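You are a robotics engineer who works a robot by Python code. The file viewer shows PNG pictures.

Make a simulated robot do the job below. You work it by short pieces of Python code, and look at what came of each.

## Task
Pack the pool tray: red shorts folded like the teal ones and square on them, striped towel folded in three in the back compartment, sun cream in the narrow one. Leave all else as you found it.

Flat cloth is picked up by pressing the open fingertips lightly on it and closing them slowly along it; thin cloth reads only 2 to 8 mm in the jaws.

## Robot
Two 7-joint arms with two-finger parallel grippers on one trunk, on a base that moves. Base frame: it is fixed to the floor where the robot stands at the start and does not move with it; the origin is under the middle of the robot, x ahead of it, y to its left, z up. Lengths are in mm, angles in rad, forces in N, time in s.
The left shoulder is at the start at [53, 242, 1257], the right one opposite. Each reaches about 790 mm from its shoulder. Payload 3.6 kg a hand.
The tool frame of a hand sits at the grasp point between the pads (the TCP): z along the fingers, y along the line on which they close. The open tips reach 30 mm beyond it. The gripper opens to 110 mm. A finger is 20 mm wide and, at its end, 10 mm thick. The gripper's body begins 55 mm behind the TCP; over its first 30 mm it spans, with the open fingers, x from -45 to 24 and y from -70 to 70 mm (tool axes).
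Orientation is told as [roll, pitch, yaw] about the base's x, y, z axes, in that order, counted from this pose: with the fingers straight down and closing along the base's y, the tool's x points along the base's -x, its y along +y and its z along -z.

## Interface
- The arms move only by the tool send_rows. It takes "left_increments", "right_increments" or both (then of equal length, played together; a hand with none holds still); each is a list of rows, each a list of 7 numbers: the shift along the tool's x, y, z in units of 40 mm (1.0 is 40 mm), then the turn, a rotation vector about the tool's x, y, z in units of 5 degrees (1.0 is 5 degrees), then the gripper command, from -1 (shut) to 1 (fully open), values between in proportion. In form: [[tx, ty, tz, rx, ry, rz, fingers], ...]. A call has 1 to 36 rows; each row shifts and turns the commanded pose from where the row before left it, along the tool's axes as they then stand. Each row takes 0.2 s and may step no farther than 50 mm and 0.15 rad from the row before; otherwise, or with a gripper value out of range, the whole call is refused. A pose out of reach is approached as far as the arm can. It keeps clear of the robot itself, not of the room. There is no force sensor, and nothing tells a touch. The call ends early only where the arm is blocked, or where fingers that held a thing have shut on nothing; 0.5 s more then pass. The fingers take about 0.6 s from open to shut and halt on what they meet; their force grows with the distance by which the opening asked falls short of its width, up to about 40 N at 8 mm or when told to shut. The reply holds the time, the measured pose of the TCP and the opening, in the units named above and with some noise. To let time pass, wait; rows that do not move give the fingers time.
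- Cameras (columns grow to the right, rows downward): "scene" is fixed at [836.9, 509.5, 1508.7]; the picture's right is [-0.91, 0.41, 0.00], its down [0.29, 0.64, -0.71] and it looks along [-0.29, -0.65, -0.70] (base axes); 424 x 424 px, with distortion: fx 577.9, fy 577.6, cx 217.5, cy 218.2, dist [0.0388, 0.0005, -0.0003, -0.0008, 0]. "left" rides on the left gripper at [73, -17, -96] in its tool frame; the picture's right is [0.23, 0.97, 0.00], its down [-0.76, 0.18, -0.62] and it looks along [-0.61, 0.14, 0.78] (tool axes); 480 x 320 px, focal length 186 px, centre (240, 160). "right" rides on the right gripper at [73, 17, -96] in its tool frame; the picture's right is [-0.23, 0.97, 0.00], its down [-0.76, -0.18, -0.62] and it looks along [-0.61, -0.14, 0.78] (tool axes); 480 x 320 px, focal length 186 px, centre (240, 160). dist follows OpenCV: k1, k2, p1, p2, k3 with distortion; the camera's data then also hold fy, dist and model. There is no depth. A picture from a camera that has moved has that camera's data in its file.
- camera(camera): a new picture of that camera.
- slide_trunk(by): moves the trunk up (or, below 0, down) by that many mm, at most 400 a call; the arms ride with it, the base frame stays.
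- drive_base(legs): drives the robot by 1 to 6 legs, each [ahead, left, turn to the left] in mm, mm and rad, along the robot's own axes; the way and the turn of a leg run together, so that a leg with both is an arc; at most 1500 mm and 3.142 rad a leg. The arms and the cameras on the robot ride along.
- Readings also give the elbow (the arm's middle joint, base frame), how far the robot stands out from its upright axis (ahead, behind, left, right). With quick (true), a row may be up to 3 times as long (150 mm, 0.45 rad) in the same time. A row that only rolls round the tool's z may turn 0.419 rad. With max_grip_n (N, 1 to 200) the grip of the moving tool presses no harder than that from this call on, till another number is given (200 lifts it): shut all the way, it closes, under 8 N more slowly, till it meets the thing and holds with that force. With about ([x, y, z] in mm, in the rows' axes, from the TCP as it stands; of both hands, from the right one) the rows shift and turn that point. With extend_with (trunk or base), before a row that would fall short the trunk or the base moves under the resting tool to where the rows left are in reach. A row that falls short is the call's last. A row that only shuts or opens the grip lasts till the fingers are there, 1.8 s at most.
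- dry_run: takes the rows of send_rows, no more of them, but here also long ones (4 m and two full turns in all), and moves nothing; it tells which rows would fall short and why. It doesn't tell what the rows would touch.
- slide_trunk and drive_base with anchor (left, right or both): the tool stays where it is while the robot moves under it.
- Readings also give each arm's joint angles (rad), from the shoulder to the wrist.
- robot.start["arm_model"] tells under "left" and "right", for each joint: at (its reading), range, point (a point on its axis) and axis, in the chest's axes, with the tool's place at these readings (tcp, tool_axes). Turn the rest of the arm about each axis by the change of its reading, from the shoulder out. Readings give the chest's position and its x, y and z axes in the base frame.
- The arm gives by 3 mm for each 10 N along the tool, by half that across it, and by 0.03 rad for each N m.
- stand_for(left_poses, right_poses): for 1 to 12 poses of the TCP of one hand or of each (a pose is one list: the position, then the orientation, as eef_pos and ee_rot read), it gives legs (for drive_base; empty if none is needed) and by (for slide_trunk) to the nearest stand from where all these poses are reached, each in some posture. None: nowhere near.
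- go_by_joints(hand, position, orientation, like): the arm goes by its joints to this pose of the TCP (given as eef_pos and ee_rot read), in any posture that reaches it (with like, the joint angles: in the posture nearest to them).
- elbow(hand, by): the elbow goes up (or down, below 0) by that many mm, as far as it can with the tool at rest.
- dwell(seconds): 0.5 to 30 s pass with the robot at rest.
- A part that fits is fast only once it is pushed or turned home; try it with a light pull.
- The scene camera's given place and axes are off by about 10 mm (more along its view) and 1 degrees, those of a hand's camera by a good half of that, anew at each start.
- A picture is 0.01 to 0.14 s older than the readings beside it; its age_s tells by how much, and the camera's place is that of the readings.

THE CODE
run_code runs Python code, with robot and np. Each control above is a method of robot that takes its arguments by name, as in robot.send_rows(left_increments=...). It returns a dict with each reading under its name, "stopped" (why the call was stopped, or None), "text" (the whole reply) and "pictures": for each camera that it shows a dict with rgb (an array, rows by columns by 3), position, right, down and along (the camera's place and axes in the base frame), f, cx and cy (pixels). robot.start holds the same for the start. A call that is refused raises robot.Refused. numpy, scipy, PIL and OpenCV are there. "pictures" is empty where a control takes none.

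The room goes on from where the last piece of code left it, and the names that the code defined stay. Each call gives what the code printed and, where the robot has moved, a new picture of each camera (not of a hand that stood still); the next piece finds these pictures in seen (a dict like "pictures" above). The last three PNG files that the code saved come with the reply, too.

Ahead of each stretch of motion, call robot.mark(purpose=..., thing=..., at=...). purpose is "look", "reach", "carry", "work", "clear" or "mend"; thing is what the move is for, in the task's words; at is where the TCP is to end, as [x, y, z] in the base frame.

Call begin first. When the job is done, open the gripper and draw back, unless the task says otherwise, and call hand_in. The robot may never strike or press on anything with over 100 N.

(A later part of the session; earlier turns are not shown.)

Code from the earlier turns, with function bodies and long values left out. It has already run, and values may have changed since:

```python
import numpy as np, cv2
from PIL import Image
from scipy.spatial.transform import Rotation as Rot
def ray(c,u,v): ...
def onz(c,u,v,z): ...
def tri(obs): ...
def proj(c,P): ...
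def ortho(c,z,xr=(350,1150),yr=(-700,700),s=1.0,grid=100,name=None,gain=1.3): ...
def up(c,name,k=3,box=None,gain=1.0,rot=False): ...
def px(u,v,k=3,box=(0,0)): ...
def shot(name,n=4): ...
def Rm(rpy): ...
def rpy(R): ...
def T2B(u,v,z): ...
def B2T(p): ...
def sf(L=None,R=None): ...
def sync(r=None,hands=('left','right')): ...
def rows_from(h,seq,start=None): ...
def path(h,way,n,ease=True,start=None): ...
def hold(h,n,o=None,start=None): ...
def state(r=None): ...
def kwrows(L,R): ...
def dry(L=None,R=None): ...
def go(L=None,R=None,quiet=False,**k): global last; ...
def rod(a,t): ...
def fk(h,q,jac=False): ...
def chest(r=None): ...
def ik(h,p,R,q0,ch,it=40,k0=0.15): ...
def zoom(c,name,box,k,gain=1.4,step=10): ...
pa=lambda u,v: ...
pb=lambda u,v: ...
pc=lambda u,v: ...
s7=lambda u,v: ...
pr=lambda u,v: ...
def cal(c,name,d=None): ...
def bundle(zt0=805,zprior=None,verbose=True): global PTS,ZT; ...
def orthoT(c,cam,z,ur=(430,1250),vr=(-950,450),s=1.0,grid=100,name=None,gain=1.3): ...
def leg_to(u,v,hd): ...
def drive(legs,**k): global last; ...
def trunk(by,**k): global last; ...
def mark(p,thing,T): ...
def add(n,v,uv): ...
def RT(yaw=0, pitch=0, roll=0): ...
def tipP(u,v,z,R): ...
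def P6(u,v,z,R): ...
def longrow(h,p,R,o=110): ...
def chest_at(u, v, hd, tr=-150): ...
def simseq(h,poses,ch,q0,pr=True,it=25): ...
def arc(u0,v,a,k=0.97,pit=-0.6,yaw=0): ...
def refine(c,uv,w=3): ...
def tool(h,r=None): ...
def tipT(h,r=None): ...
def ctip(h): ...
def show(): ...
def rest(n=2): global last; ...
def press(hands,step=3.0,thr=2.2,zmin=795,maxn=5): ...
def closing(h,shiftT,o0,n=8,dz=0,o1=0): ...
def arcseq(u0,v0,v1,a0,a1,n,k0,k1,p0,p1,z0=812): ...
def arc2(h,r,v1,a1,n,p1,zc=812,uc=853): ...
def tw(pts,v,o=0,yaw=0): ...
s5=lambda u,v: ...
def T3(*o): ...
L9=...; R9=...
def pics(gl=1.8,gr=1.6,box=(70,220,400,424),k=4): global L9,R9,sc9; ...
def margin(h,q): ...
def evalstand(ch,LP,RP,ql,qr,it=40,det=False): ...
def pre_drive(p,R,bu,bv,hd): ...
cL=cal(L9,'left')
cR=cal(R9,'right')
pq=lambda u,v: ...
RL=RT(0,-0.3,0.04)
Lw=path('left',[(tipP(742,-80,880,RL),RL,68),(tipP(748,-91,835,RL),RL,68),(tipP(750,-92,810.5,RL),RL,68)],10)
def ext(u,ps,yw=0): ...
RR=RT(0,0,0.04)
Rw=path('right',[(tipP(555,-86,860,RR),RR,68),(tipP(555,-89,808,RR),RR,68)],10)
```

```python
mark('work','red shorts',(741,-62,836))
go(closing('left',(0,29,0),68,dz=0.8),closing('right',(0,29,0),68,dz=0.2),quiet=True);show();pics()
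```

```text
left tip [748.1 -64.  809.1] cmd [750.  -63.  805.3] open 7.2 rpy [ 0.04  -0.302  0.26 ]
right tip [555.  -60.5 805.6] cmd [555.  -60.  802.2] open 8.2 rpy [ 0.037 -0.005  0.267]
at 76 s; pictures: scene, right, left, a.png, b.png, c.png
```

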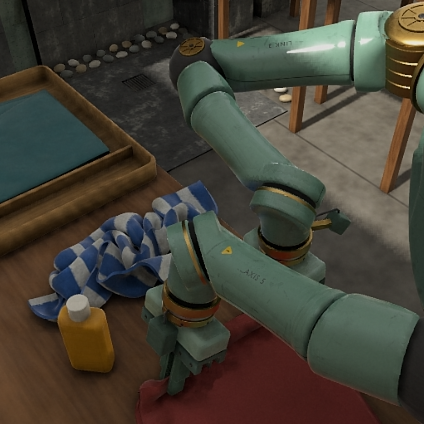

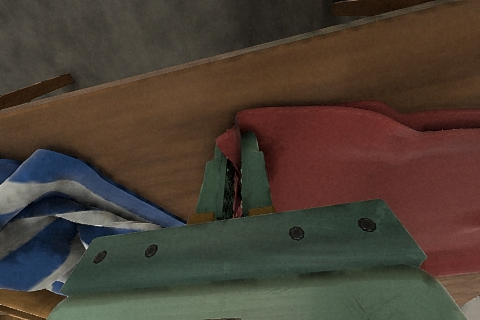

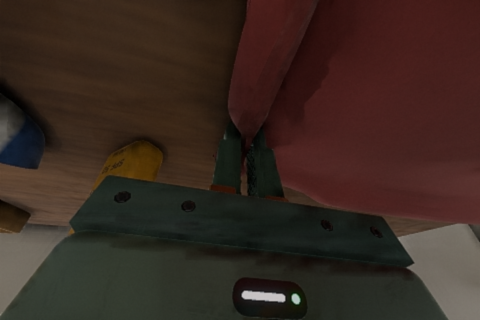

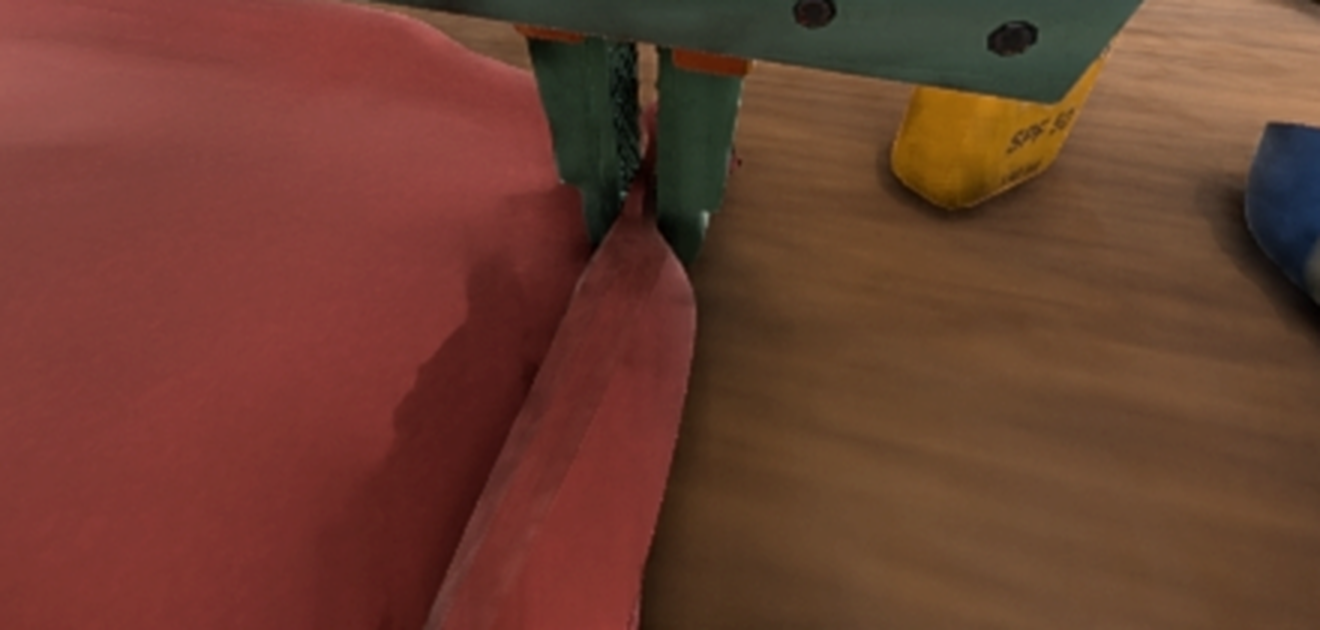

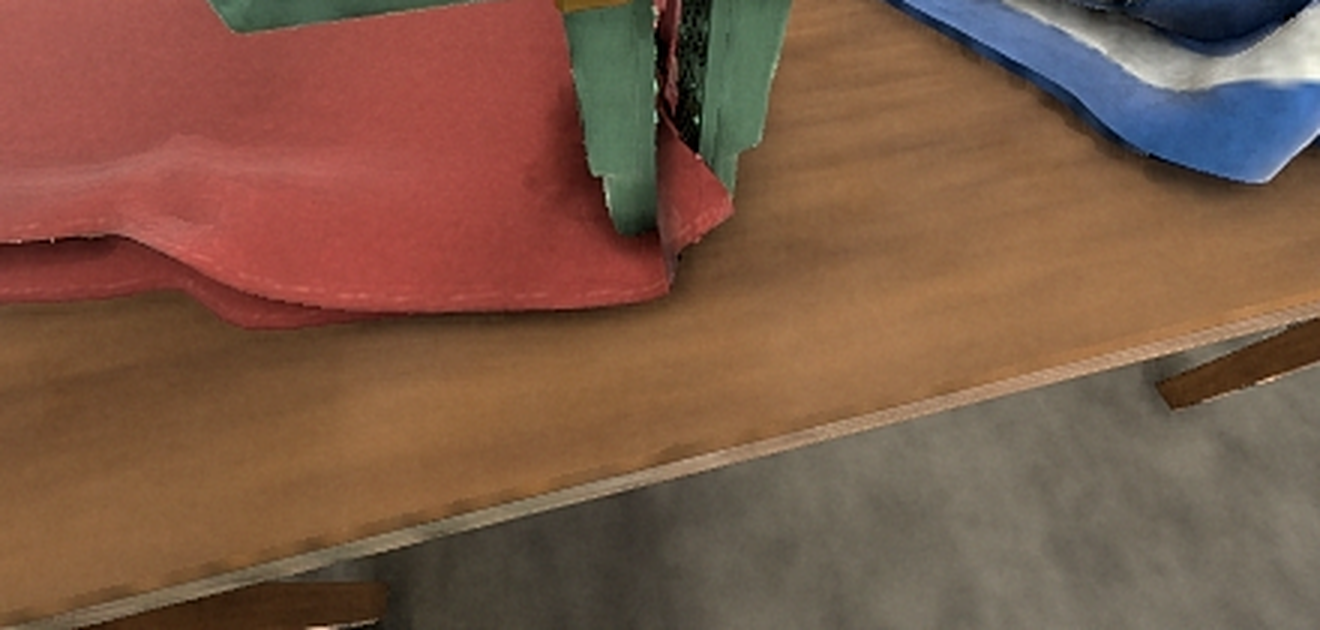

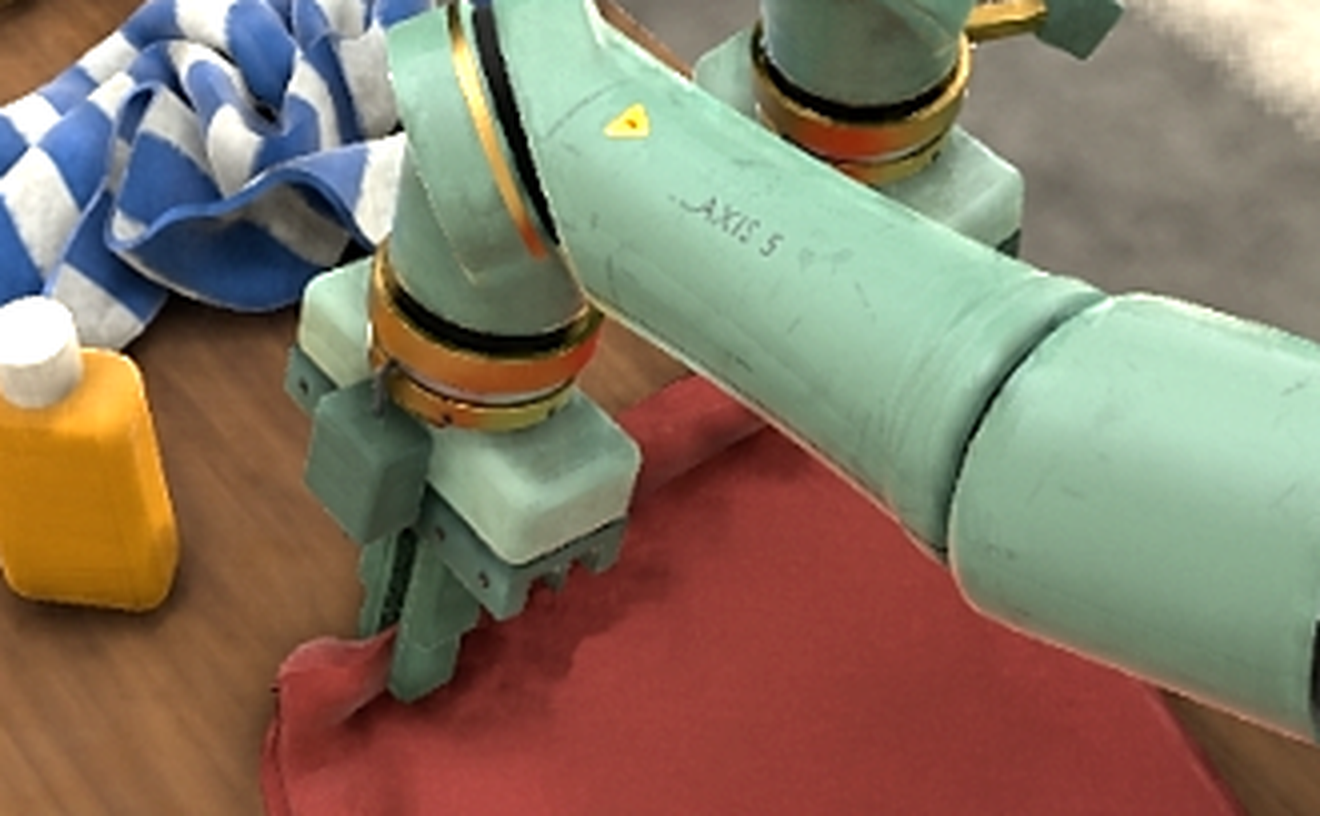

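```python
AR=[(-25,893),(40,938),(97,948),(160,924),(208,878),(228,842)]
Lw=path('left',[(tipP(750,v,z,RT(0,p)),RT(0,p),0) for (v,z),p in zip(AR,(-0.27,-0.22,-0.2,-0.18,-0.15,-0.15))],22)
Rw=path('right',[(tipP(555,v,z,RT(0,0)),RT(0,0),0) for v,z in AR],22)
d=dry(Lw,Rw)
if 'every row' in d['text']:
    mark('work','red shorts',(745,228,872))
    go(Lw,Rw);show();pics()
```

```text
every row is in reach
left T [745.2 226.7 871.8] rpy [ 0.002 -0.15   0.264] open 7.0 | cmd-meas [-0.   1.3 -0.1] q [ 1.89  0.78 -1.83  2.04  1.88 -1.63  2.  ] elb [ 662.  505. 1118.]
right T [554.6 227.9 873.1] rpy [0.002 0.002 0.265] open 8.0 | cmd-meas [ 0.3  0.2 -1.1] q [ 1.81 -0.29 -1.7   1.71  2.09 -1.73  2.31] elb [ 584.  -58. 1102.]
base T [230.4 151.9] 0.039 chest [ 310.  134. 1107.] [0.9726, 0.0392, -0.2292] t 81.3 stopped None [520.0, 320.0, 510.0, 310.0] [-221.0, 542.0]
left tip [749.7 226.8 842.1] cmd [750. 228. 842.] open 7.0 rpy [ 0.002 -0.15   0.264]
right tip [554.6 227.9 843.1] cmd [555. 228. 842.] open 8.0 rpy [0.002 0.002 0.265]
at 82 s; pictures: scene, right, left, a.png, b.png, c.png
```

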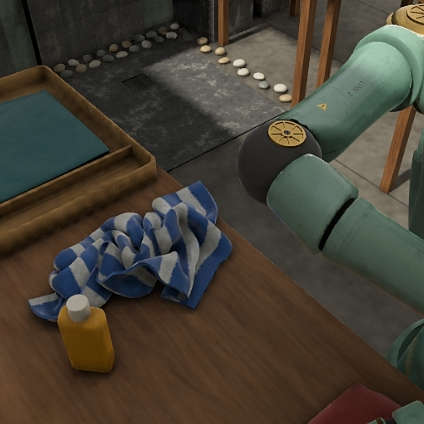

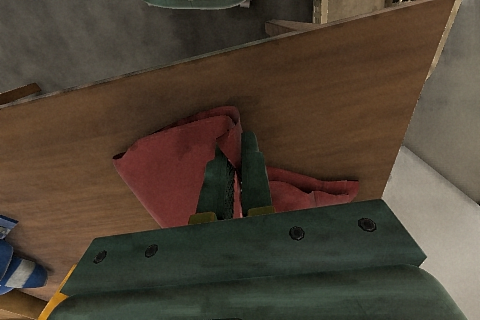

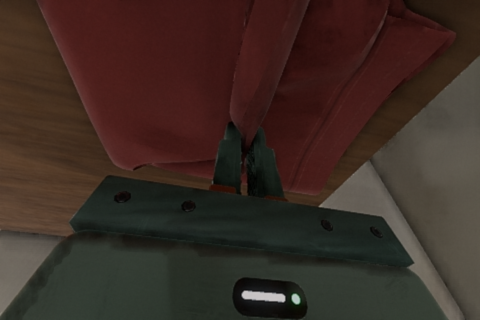

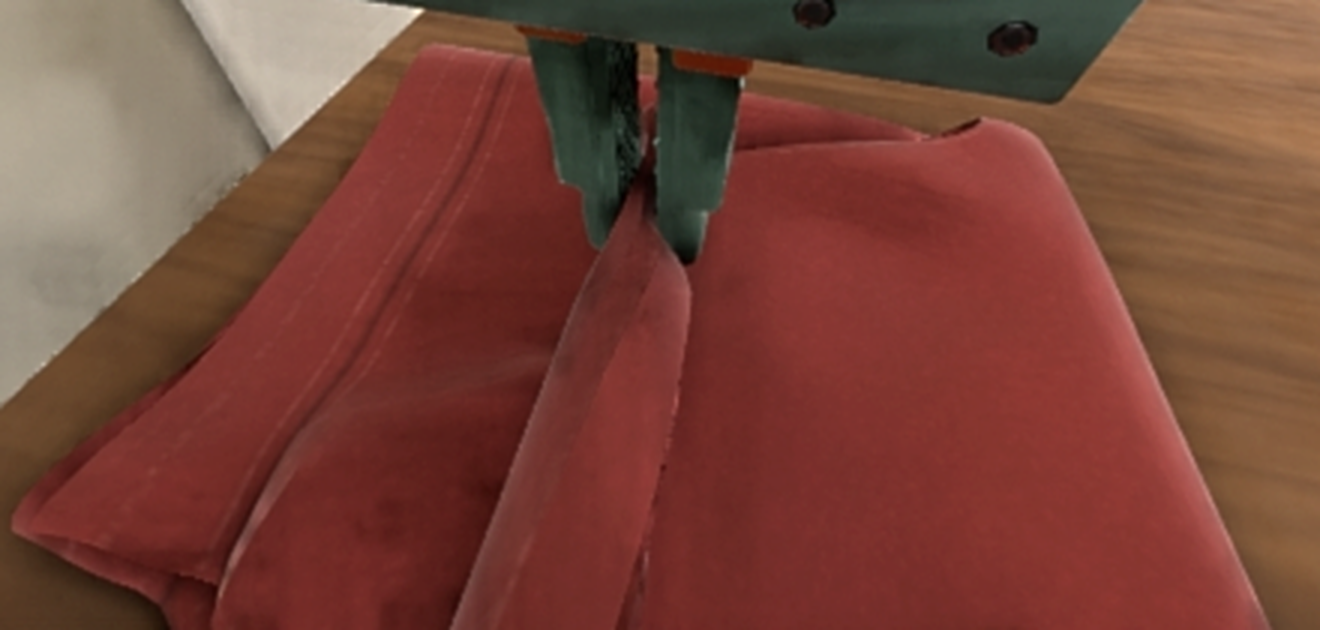

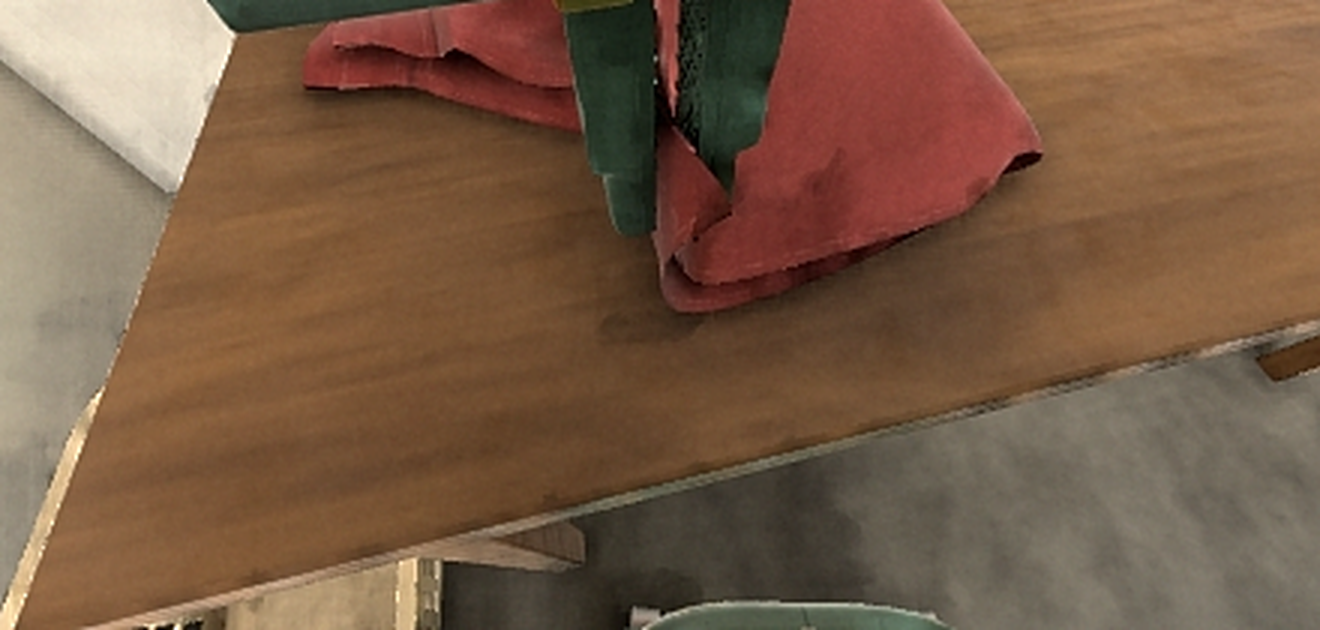

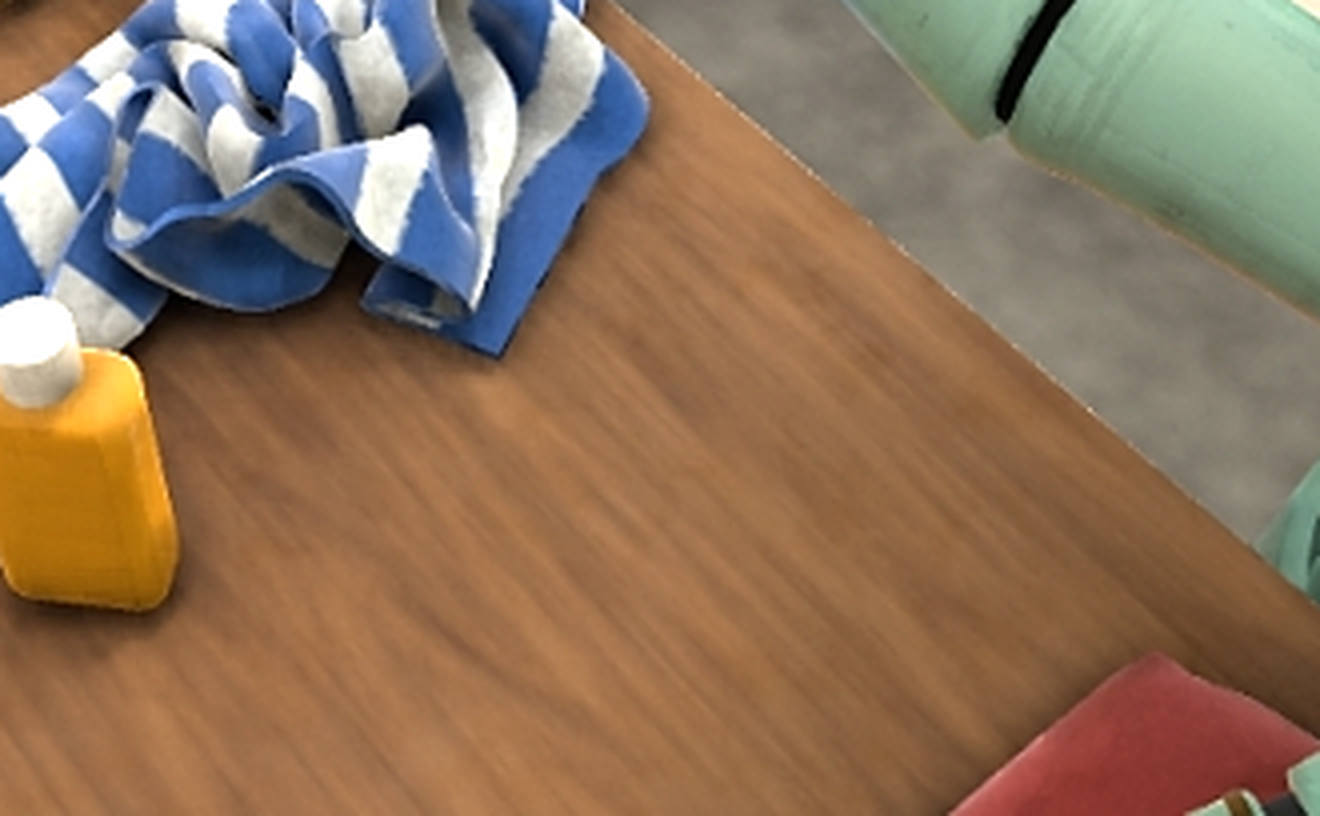

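```python
def rel(u,p,dz):
    return [(tipP(u,250,836+dz,RT(0,p,0.1)),RT(0,p,0.1),66),(tipP(u,280,836+dz,RT(0,p,0.25)),RT(0,p,0.25),66),(tipP(u,312,840+dz,RT(0,p,0.38)),RT(0,p,0.38),66)]
Lw=path('left',rel(750,-0.15,0),11);Rw=path('right',rel(555,0,-7),11)
Lw+=path('left',[(tipP(755,300,900,RT(-0.2,-0.1,0.3)),RT(-0.2,-0.1,0.3),66),(tipP(770,170,960,RT(-1.2,0,0)),RT(-1.2,0,0),66)],13,start=Lw[-1])
Rw+=path('right',[(tipP(555,295,900,RT(0,0,0.3)),RT(0,0,0.3),66),(tipP(560,140,950,RT(0,0,0)),RT(0,0,0),66)],13,start=Rw[-1])
d=dry(Lw,Rw)
if 'every row' in d['text']:
    mark('clear','red shorts',(770,170,990))
    go(Lw,Rw);show();pics()
```

```text
every row is in reach
left T [770.4 169.4 990.4] rpy [ 0.004  0.    -0.934] open 65.7 | cmd-meas [-0.5  0.4 -0.4] q [ 1.99  0.57 -1.58  1.7   2.41 -2.02  0.83] elb [ 681.  443. 1156.]
right T [559.6 140.7 981. ] rpy [0.    0.002 0.265] open 66.1 | cmd-meas [ 0.6 -0.5 -1. ] q [ 2.03  0.01 -1.52  1.96  2.4  -1.85  2.31] elb [ 576. -148. 1176.]
base T [230.4 151.9] 0.039 chest [ 310.  134. 1107.] [0.9727, 0.0392, -0.2286] t 88.6 stopped None [580.0, 320.0, 450.0, 300.0] [-221.0, 542.0]
left tip [770.5 169.5 960.4] cmd [770. 170. 960.] open 65.7 rpy [ 0.004  0.    -0.934]
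right tip [559.5 140.7 951. ] cmd [560. 140. 950.] open 66.1 rpy [0.    0.002 0.265]
at 89 s; pictures: scene, right, left, a.png, b.png, c.png
```

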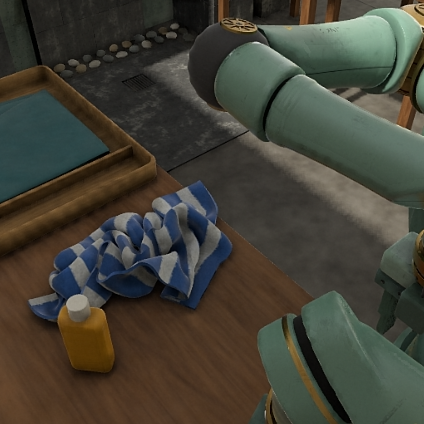

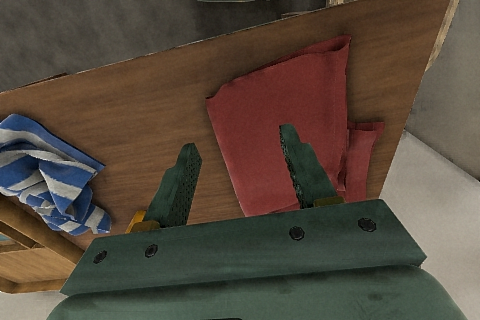

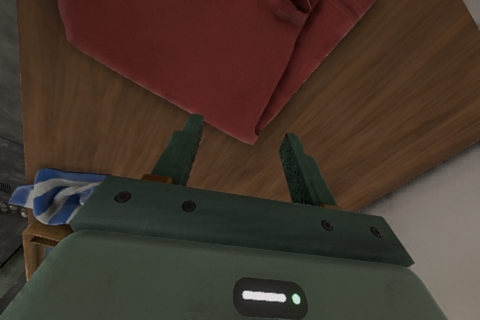

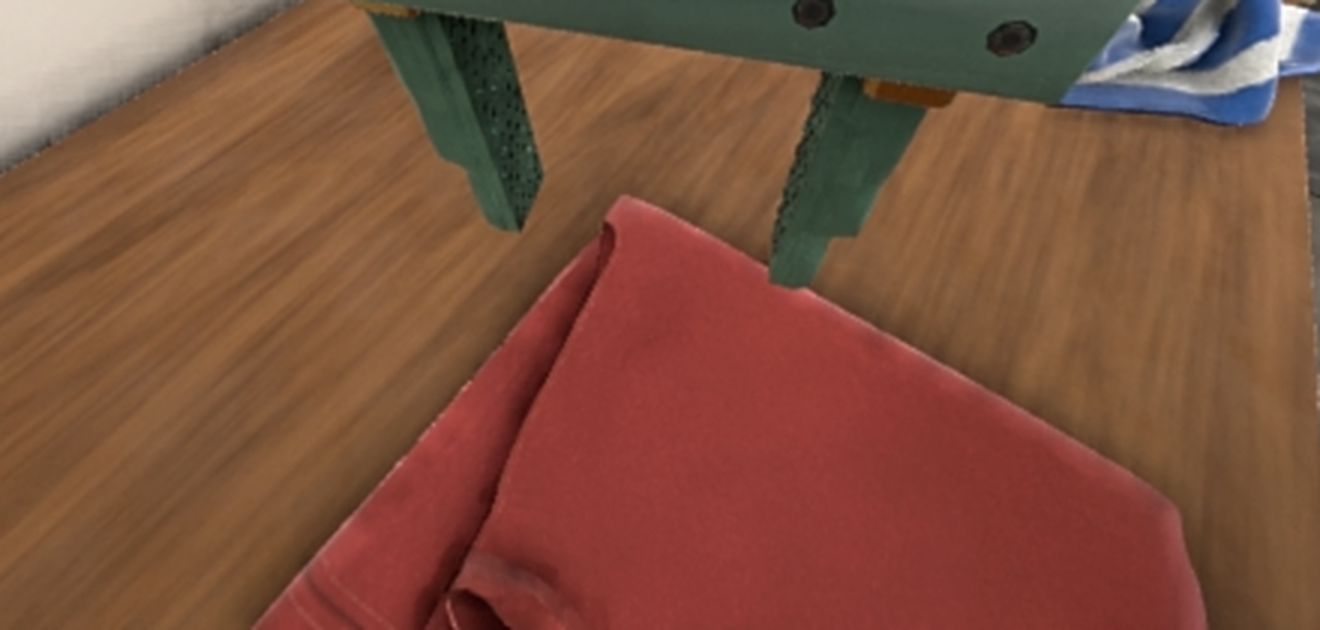

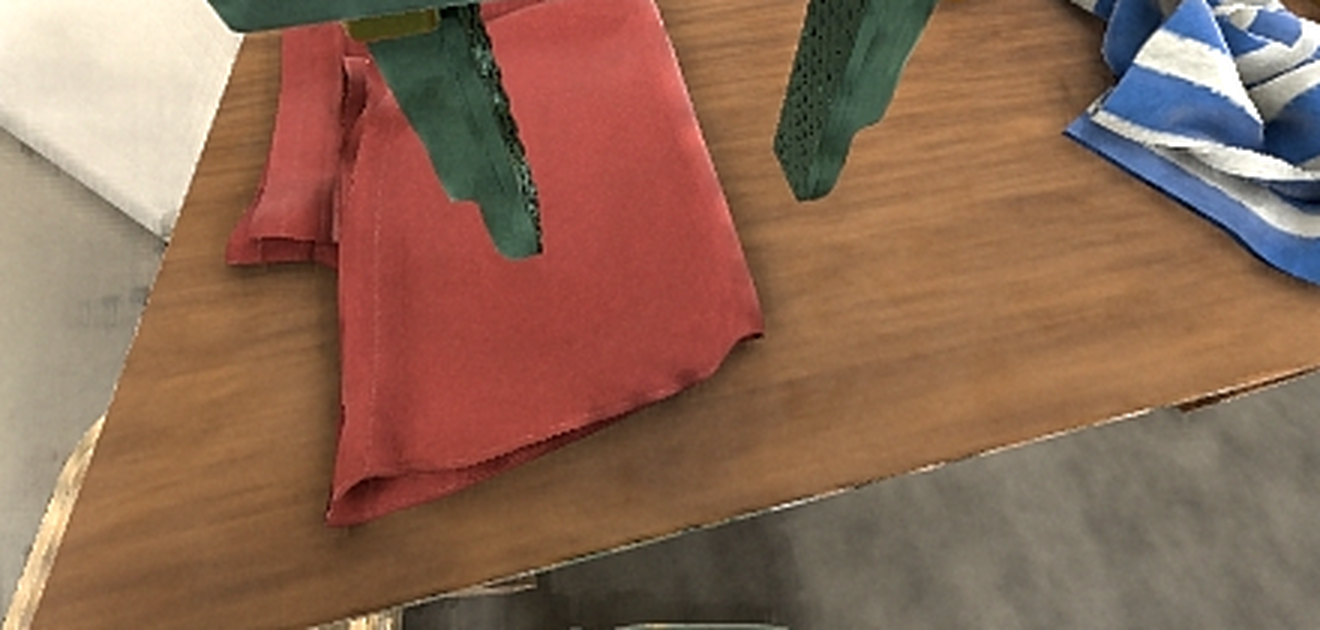

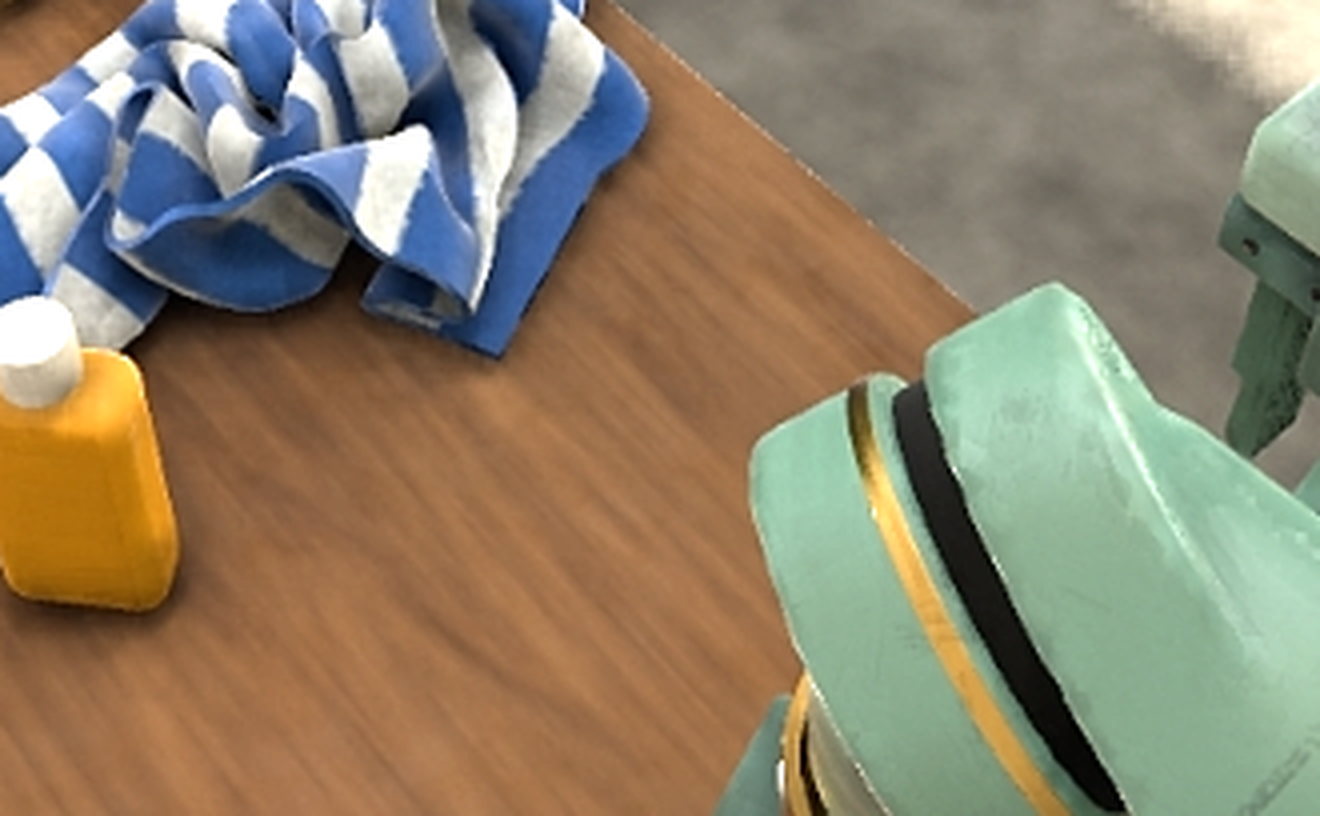

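```python
cL=cal(L9,'left');cR=cal(R9,'right')
print('fold near corner',T3((cL,*pq(1175,510)),(cR,*pq(762,333))))
for z in (815,830):
    print(z,'L fold line',[B2T(onz(cL,*pq(*uv),z)).round()[:2].tolist() for uv in [(625,195),(900,345),(1175,508)]],'R',[B2T(onz(cR,*pq(*uv),z)).round()[:2].tolist() for uv in [(655,5),(715,170),(763,333)]])
a=orthoT(R9,'right',820,ur=(480,900),vr=(30,420),s=2,grid=50,gain=1.6);b=orthoT(L9,'left',820,ur=(480,900),vr=(30,420),s=2,grid=50,gain=2.1)
Image.fromarray(np.hstack([a,b])).save('a.png')
```

```text
fold near corner (array([558.7,  91.6, 817.5]), [1.2, 1.2])
815 L fold line [[847.0, 90.0], [678.0, 86.0], [557.0, 88.0]] R [[814.0, 88.0], [656.0, 87.0], [559.0, 92.0]]
830 L fold line [[840.0, 98.0], [680.0, 94.0], [566.0, 96.0]] R [[795.0, 92.0], [646.0, 91.0], [554.0, 96.0]]
at 89 s; pictures: a.png
```

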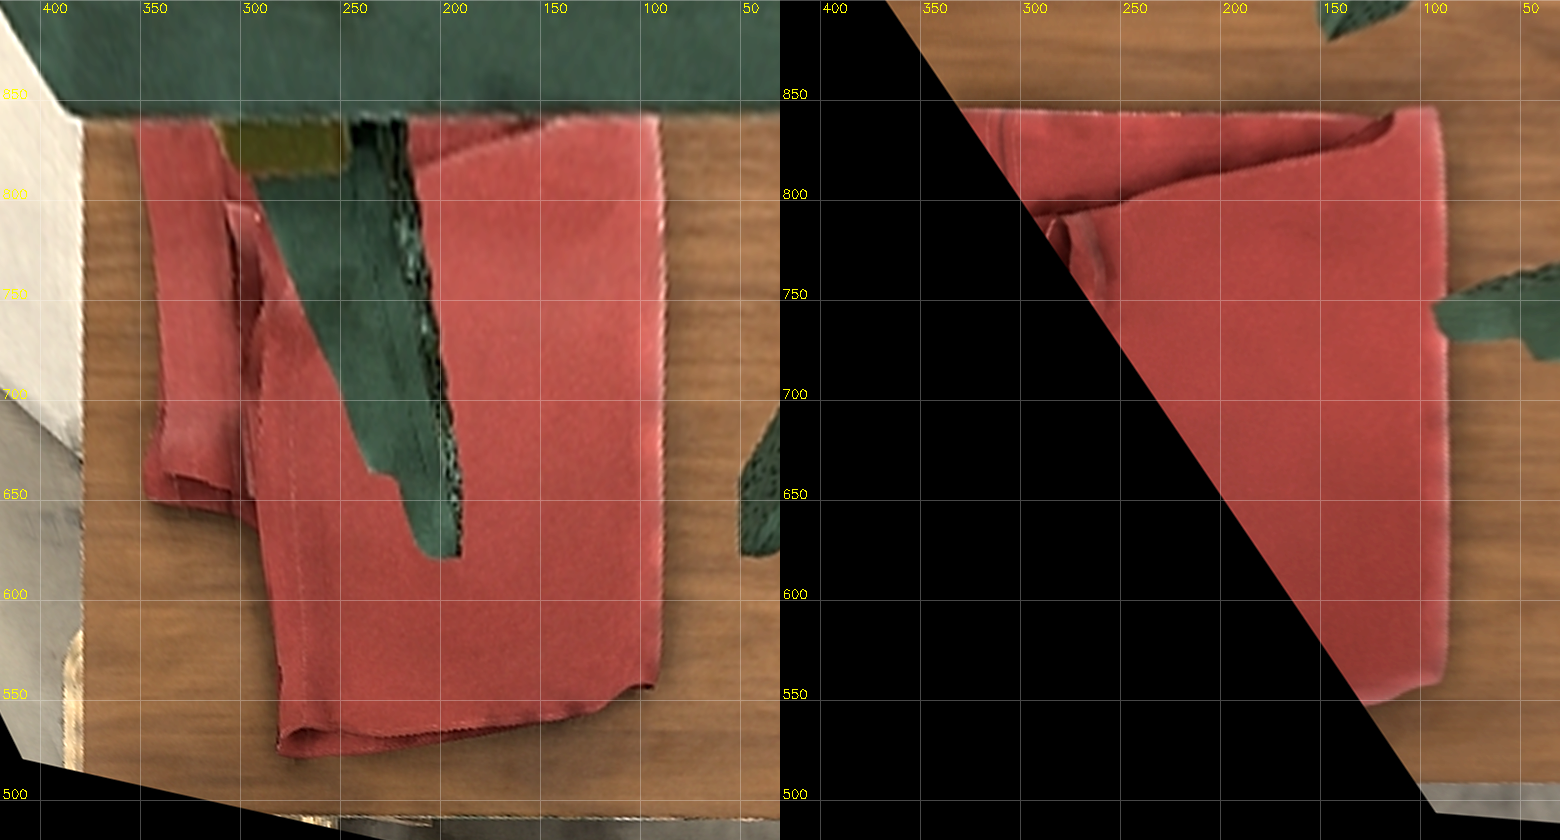

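```python
def Ru(a): return Rot.from_rotvec(a*T2B(1,0,0)).as_matrix()
def Rv(a): return Rot.from_rotvec(a*T2B(0,1,0)).as_matrix()
RL=Ru(0.08)@RT(-np.pi);RR=Ru(0.08)@RT(0)
Lw=path('left',[(tipP(795,130,915,RT(-2.3)),RT(-2.3),56),(tipP(812,104,860,RL),RL,52),(tipP(812,104,809,RL),RL,52)],22)
Rw=path('right',[(tipP(585,106,870,RR),RR,52),(tipP(588,105,809,RR),RR,52)],22)
print(np.abs(np.array(rows_from('left',Lw))).max(0))
d=dry(Lw,Rw)
if 'every row' in d['text']:
    mark('reach','red shorts',(812,102,839))
    go(Lw+Lw[-1:],Rw+Rw[-1:]);show();pics()
```

```text
[0.11075558 0.14261299 0.57482964 0.11062628 0.04950836 1.24297186
 0.19641422]
every row is in reach
left T [811.8 100.9 839.8] rpy [-8.200e-02  2.000e-03 -2.871e+00] open 53.8 | cmd-meas [ 0.   0.7 -0.9] q [ 1.39  0.2  -1.14  1.27  1.89 -2.31 -1.14] elb [673. 337. 991.]
right T [587.9 103.1 840.1] rpy [ 0.079 -0.003  0.264] open 52.6 | cmd-meas [ 0.2 -0.5 -1.2] q [ 1.62  0.18 -1.66  2.    1.9  -1.76  2.15] elb [ 567. -201. 1045.]
base T [230.4 151.9] 0.039 chest [ 310.  134. 1107.] [0.9728, 0.0392, -0.2282] t 94.2 stopped None [680.0, 320.0, 350.0, 330.0] [-221.0, 542.0]
left tip [811.8 103.4 809.9] cmd [812. 104. 809.] open 53.8 rpy [-8.200e-02  2.000e-03 -2.871e+00]
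right tip [588.  105.5 810.2] cmd [588. 105. 809.] open 52.6 rpy [ 0.079 -0.003  0.264]
at 94 s; pictures: scene, right, left, a.png, b.png, c.png
```

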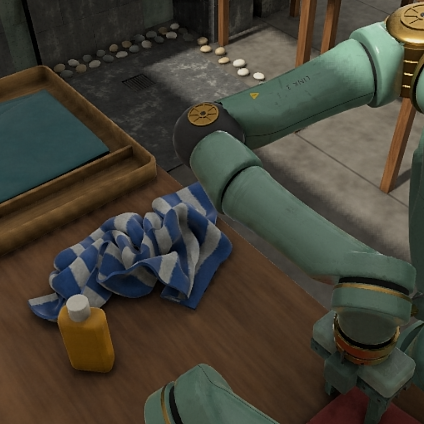

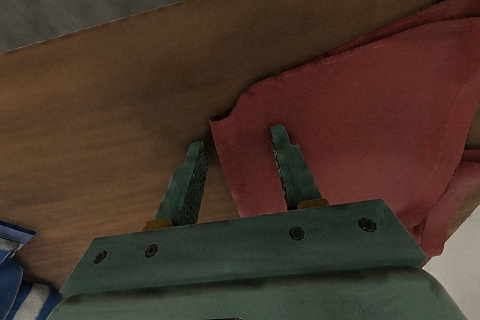

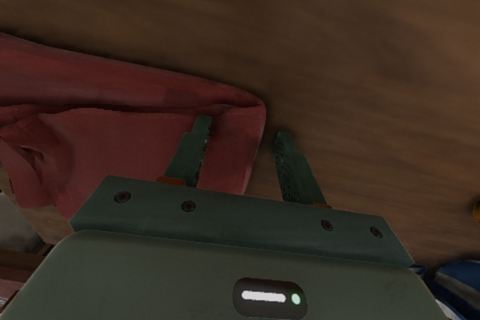

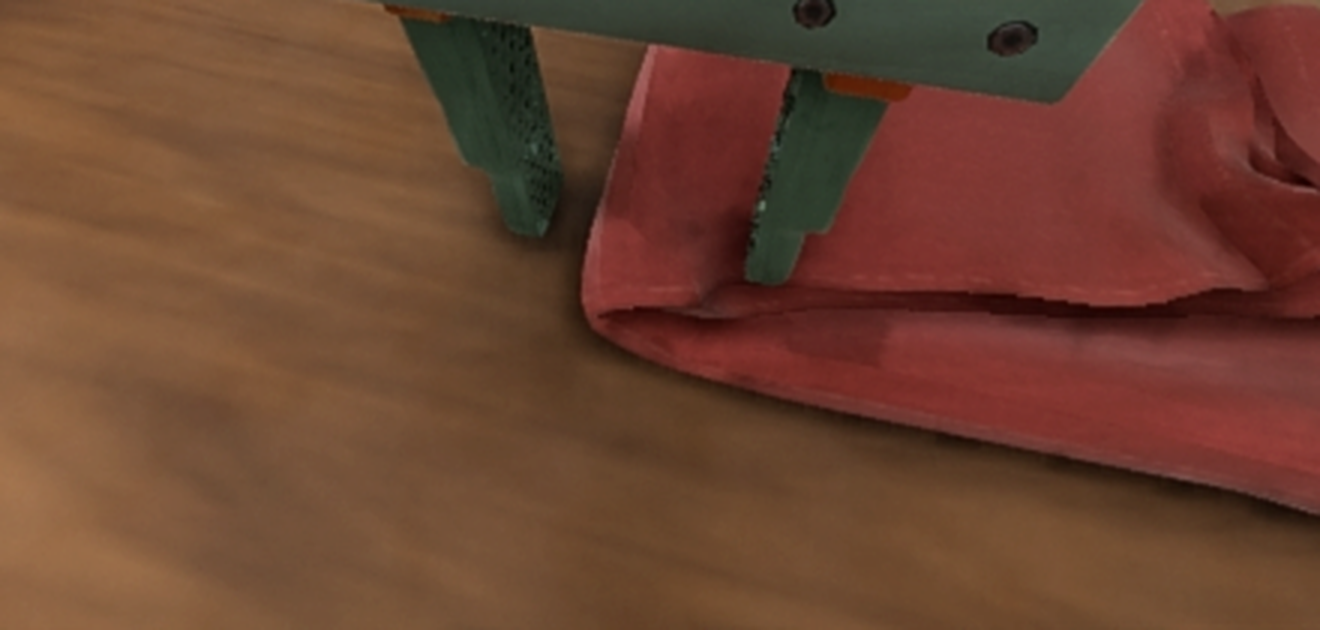

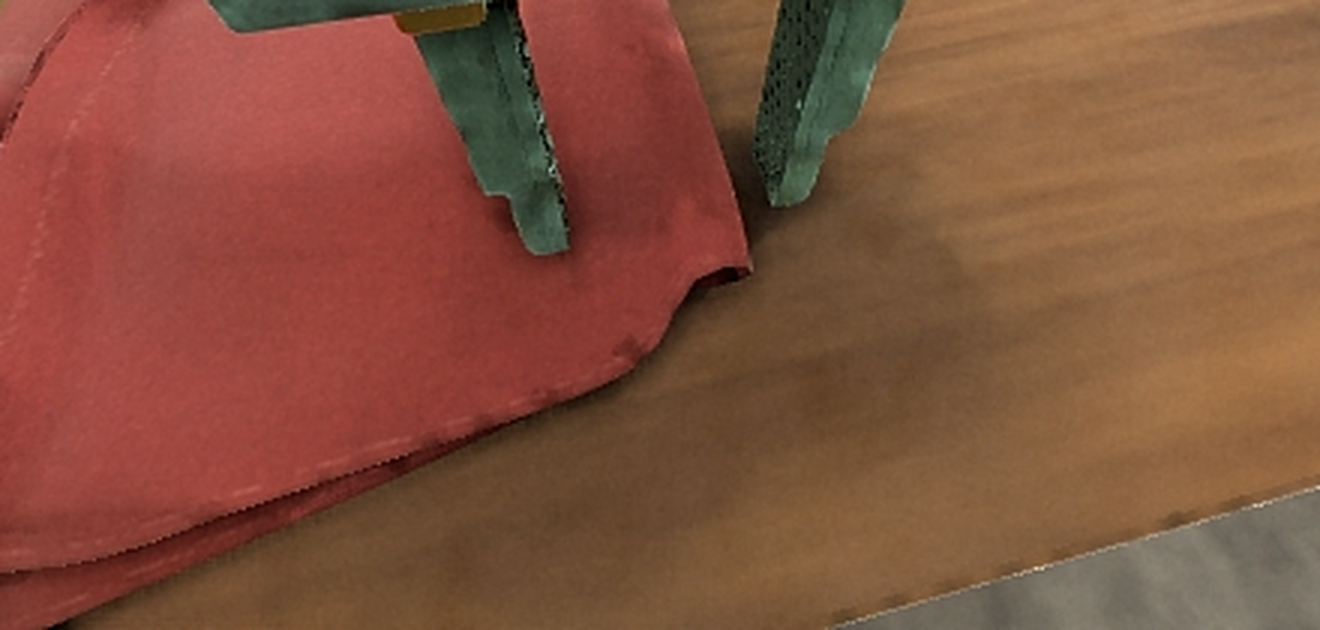

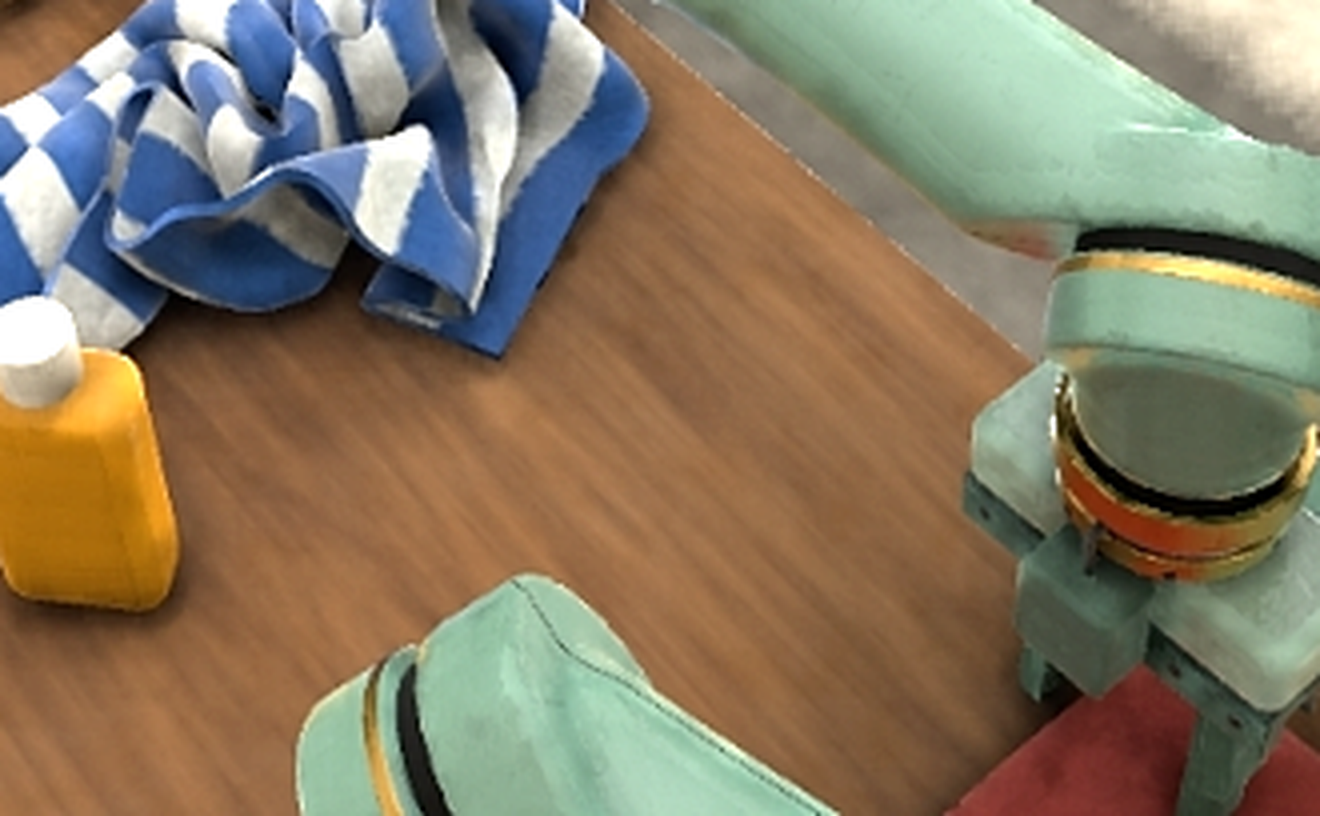

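```python
mark('work','red shorts',(812,124,836))
Lw=path('left',[(tipP(811,104,804.5,RL),RL,52)],3,ease=False);Rw=path('right',[(tipP(588,105,804.5,RR),RR,52)],3,ease=False)
go(Lw+Lw[-1:],Rw+Rw[-1:],quiet=True);show()
go(closing('left',(0,20,0),52,n=7,dz=0),closing('right',(0,20,0),52,n=7,dz=0),quiet=True);show();pics()
```

```text
left tip [810.8 103.3 807.9] cmd [811.  104.  804.5] open 53.8 rpy [-0.084  0.005 -2.873]
right tip [588.2 104.8 807.6] cmd [588.  105.  804.5] open 52.8 rpy [ 0.082 -0.005  0.263]
left tip [809.4 121.  809.9] cmd [811.  124.  804.5] open 7.4 rpy [-7.30e-02  2.00e-03 -2.88e+00]
right tip [588.3 123.8 809.5] cmd [588.  125.  804.5] open 12.9 rpy [ 0.08  -0.009  0.262]
at 98 s; pictures: scene, right, left, a.png, b.png, c.png
```

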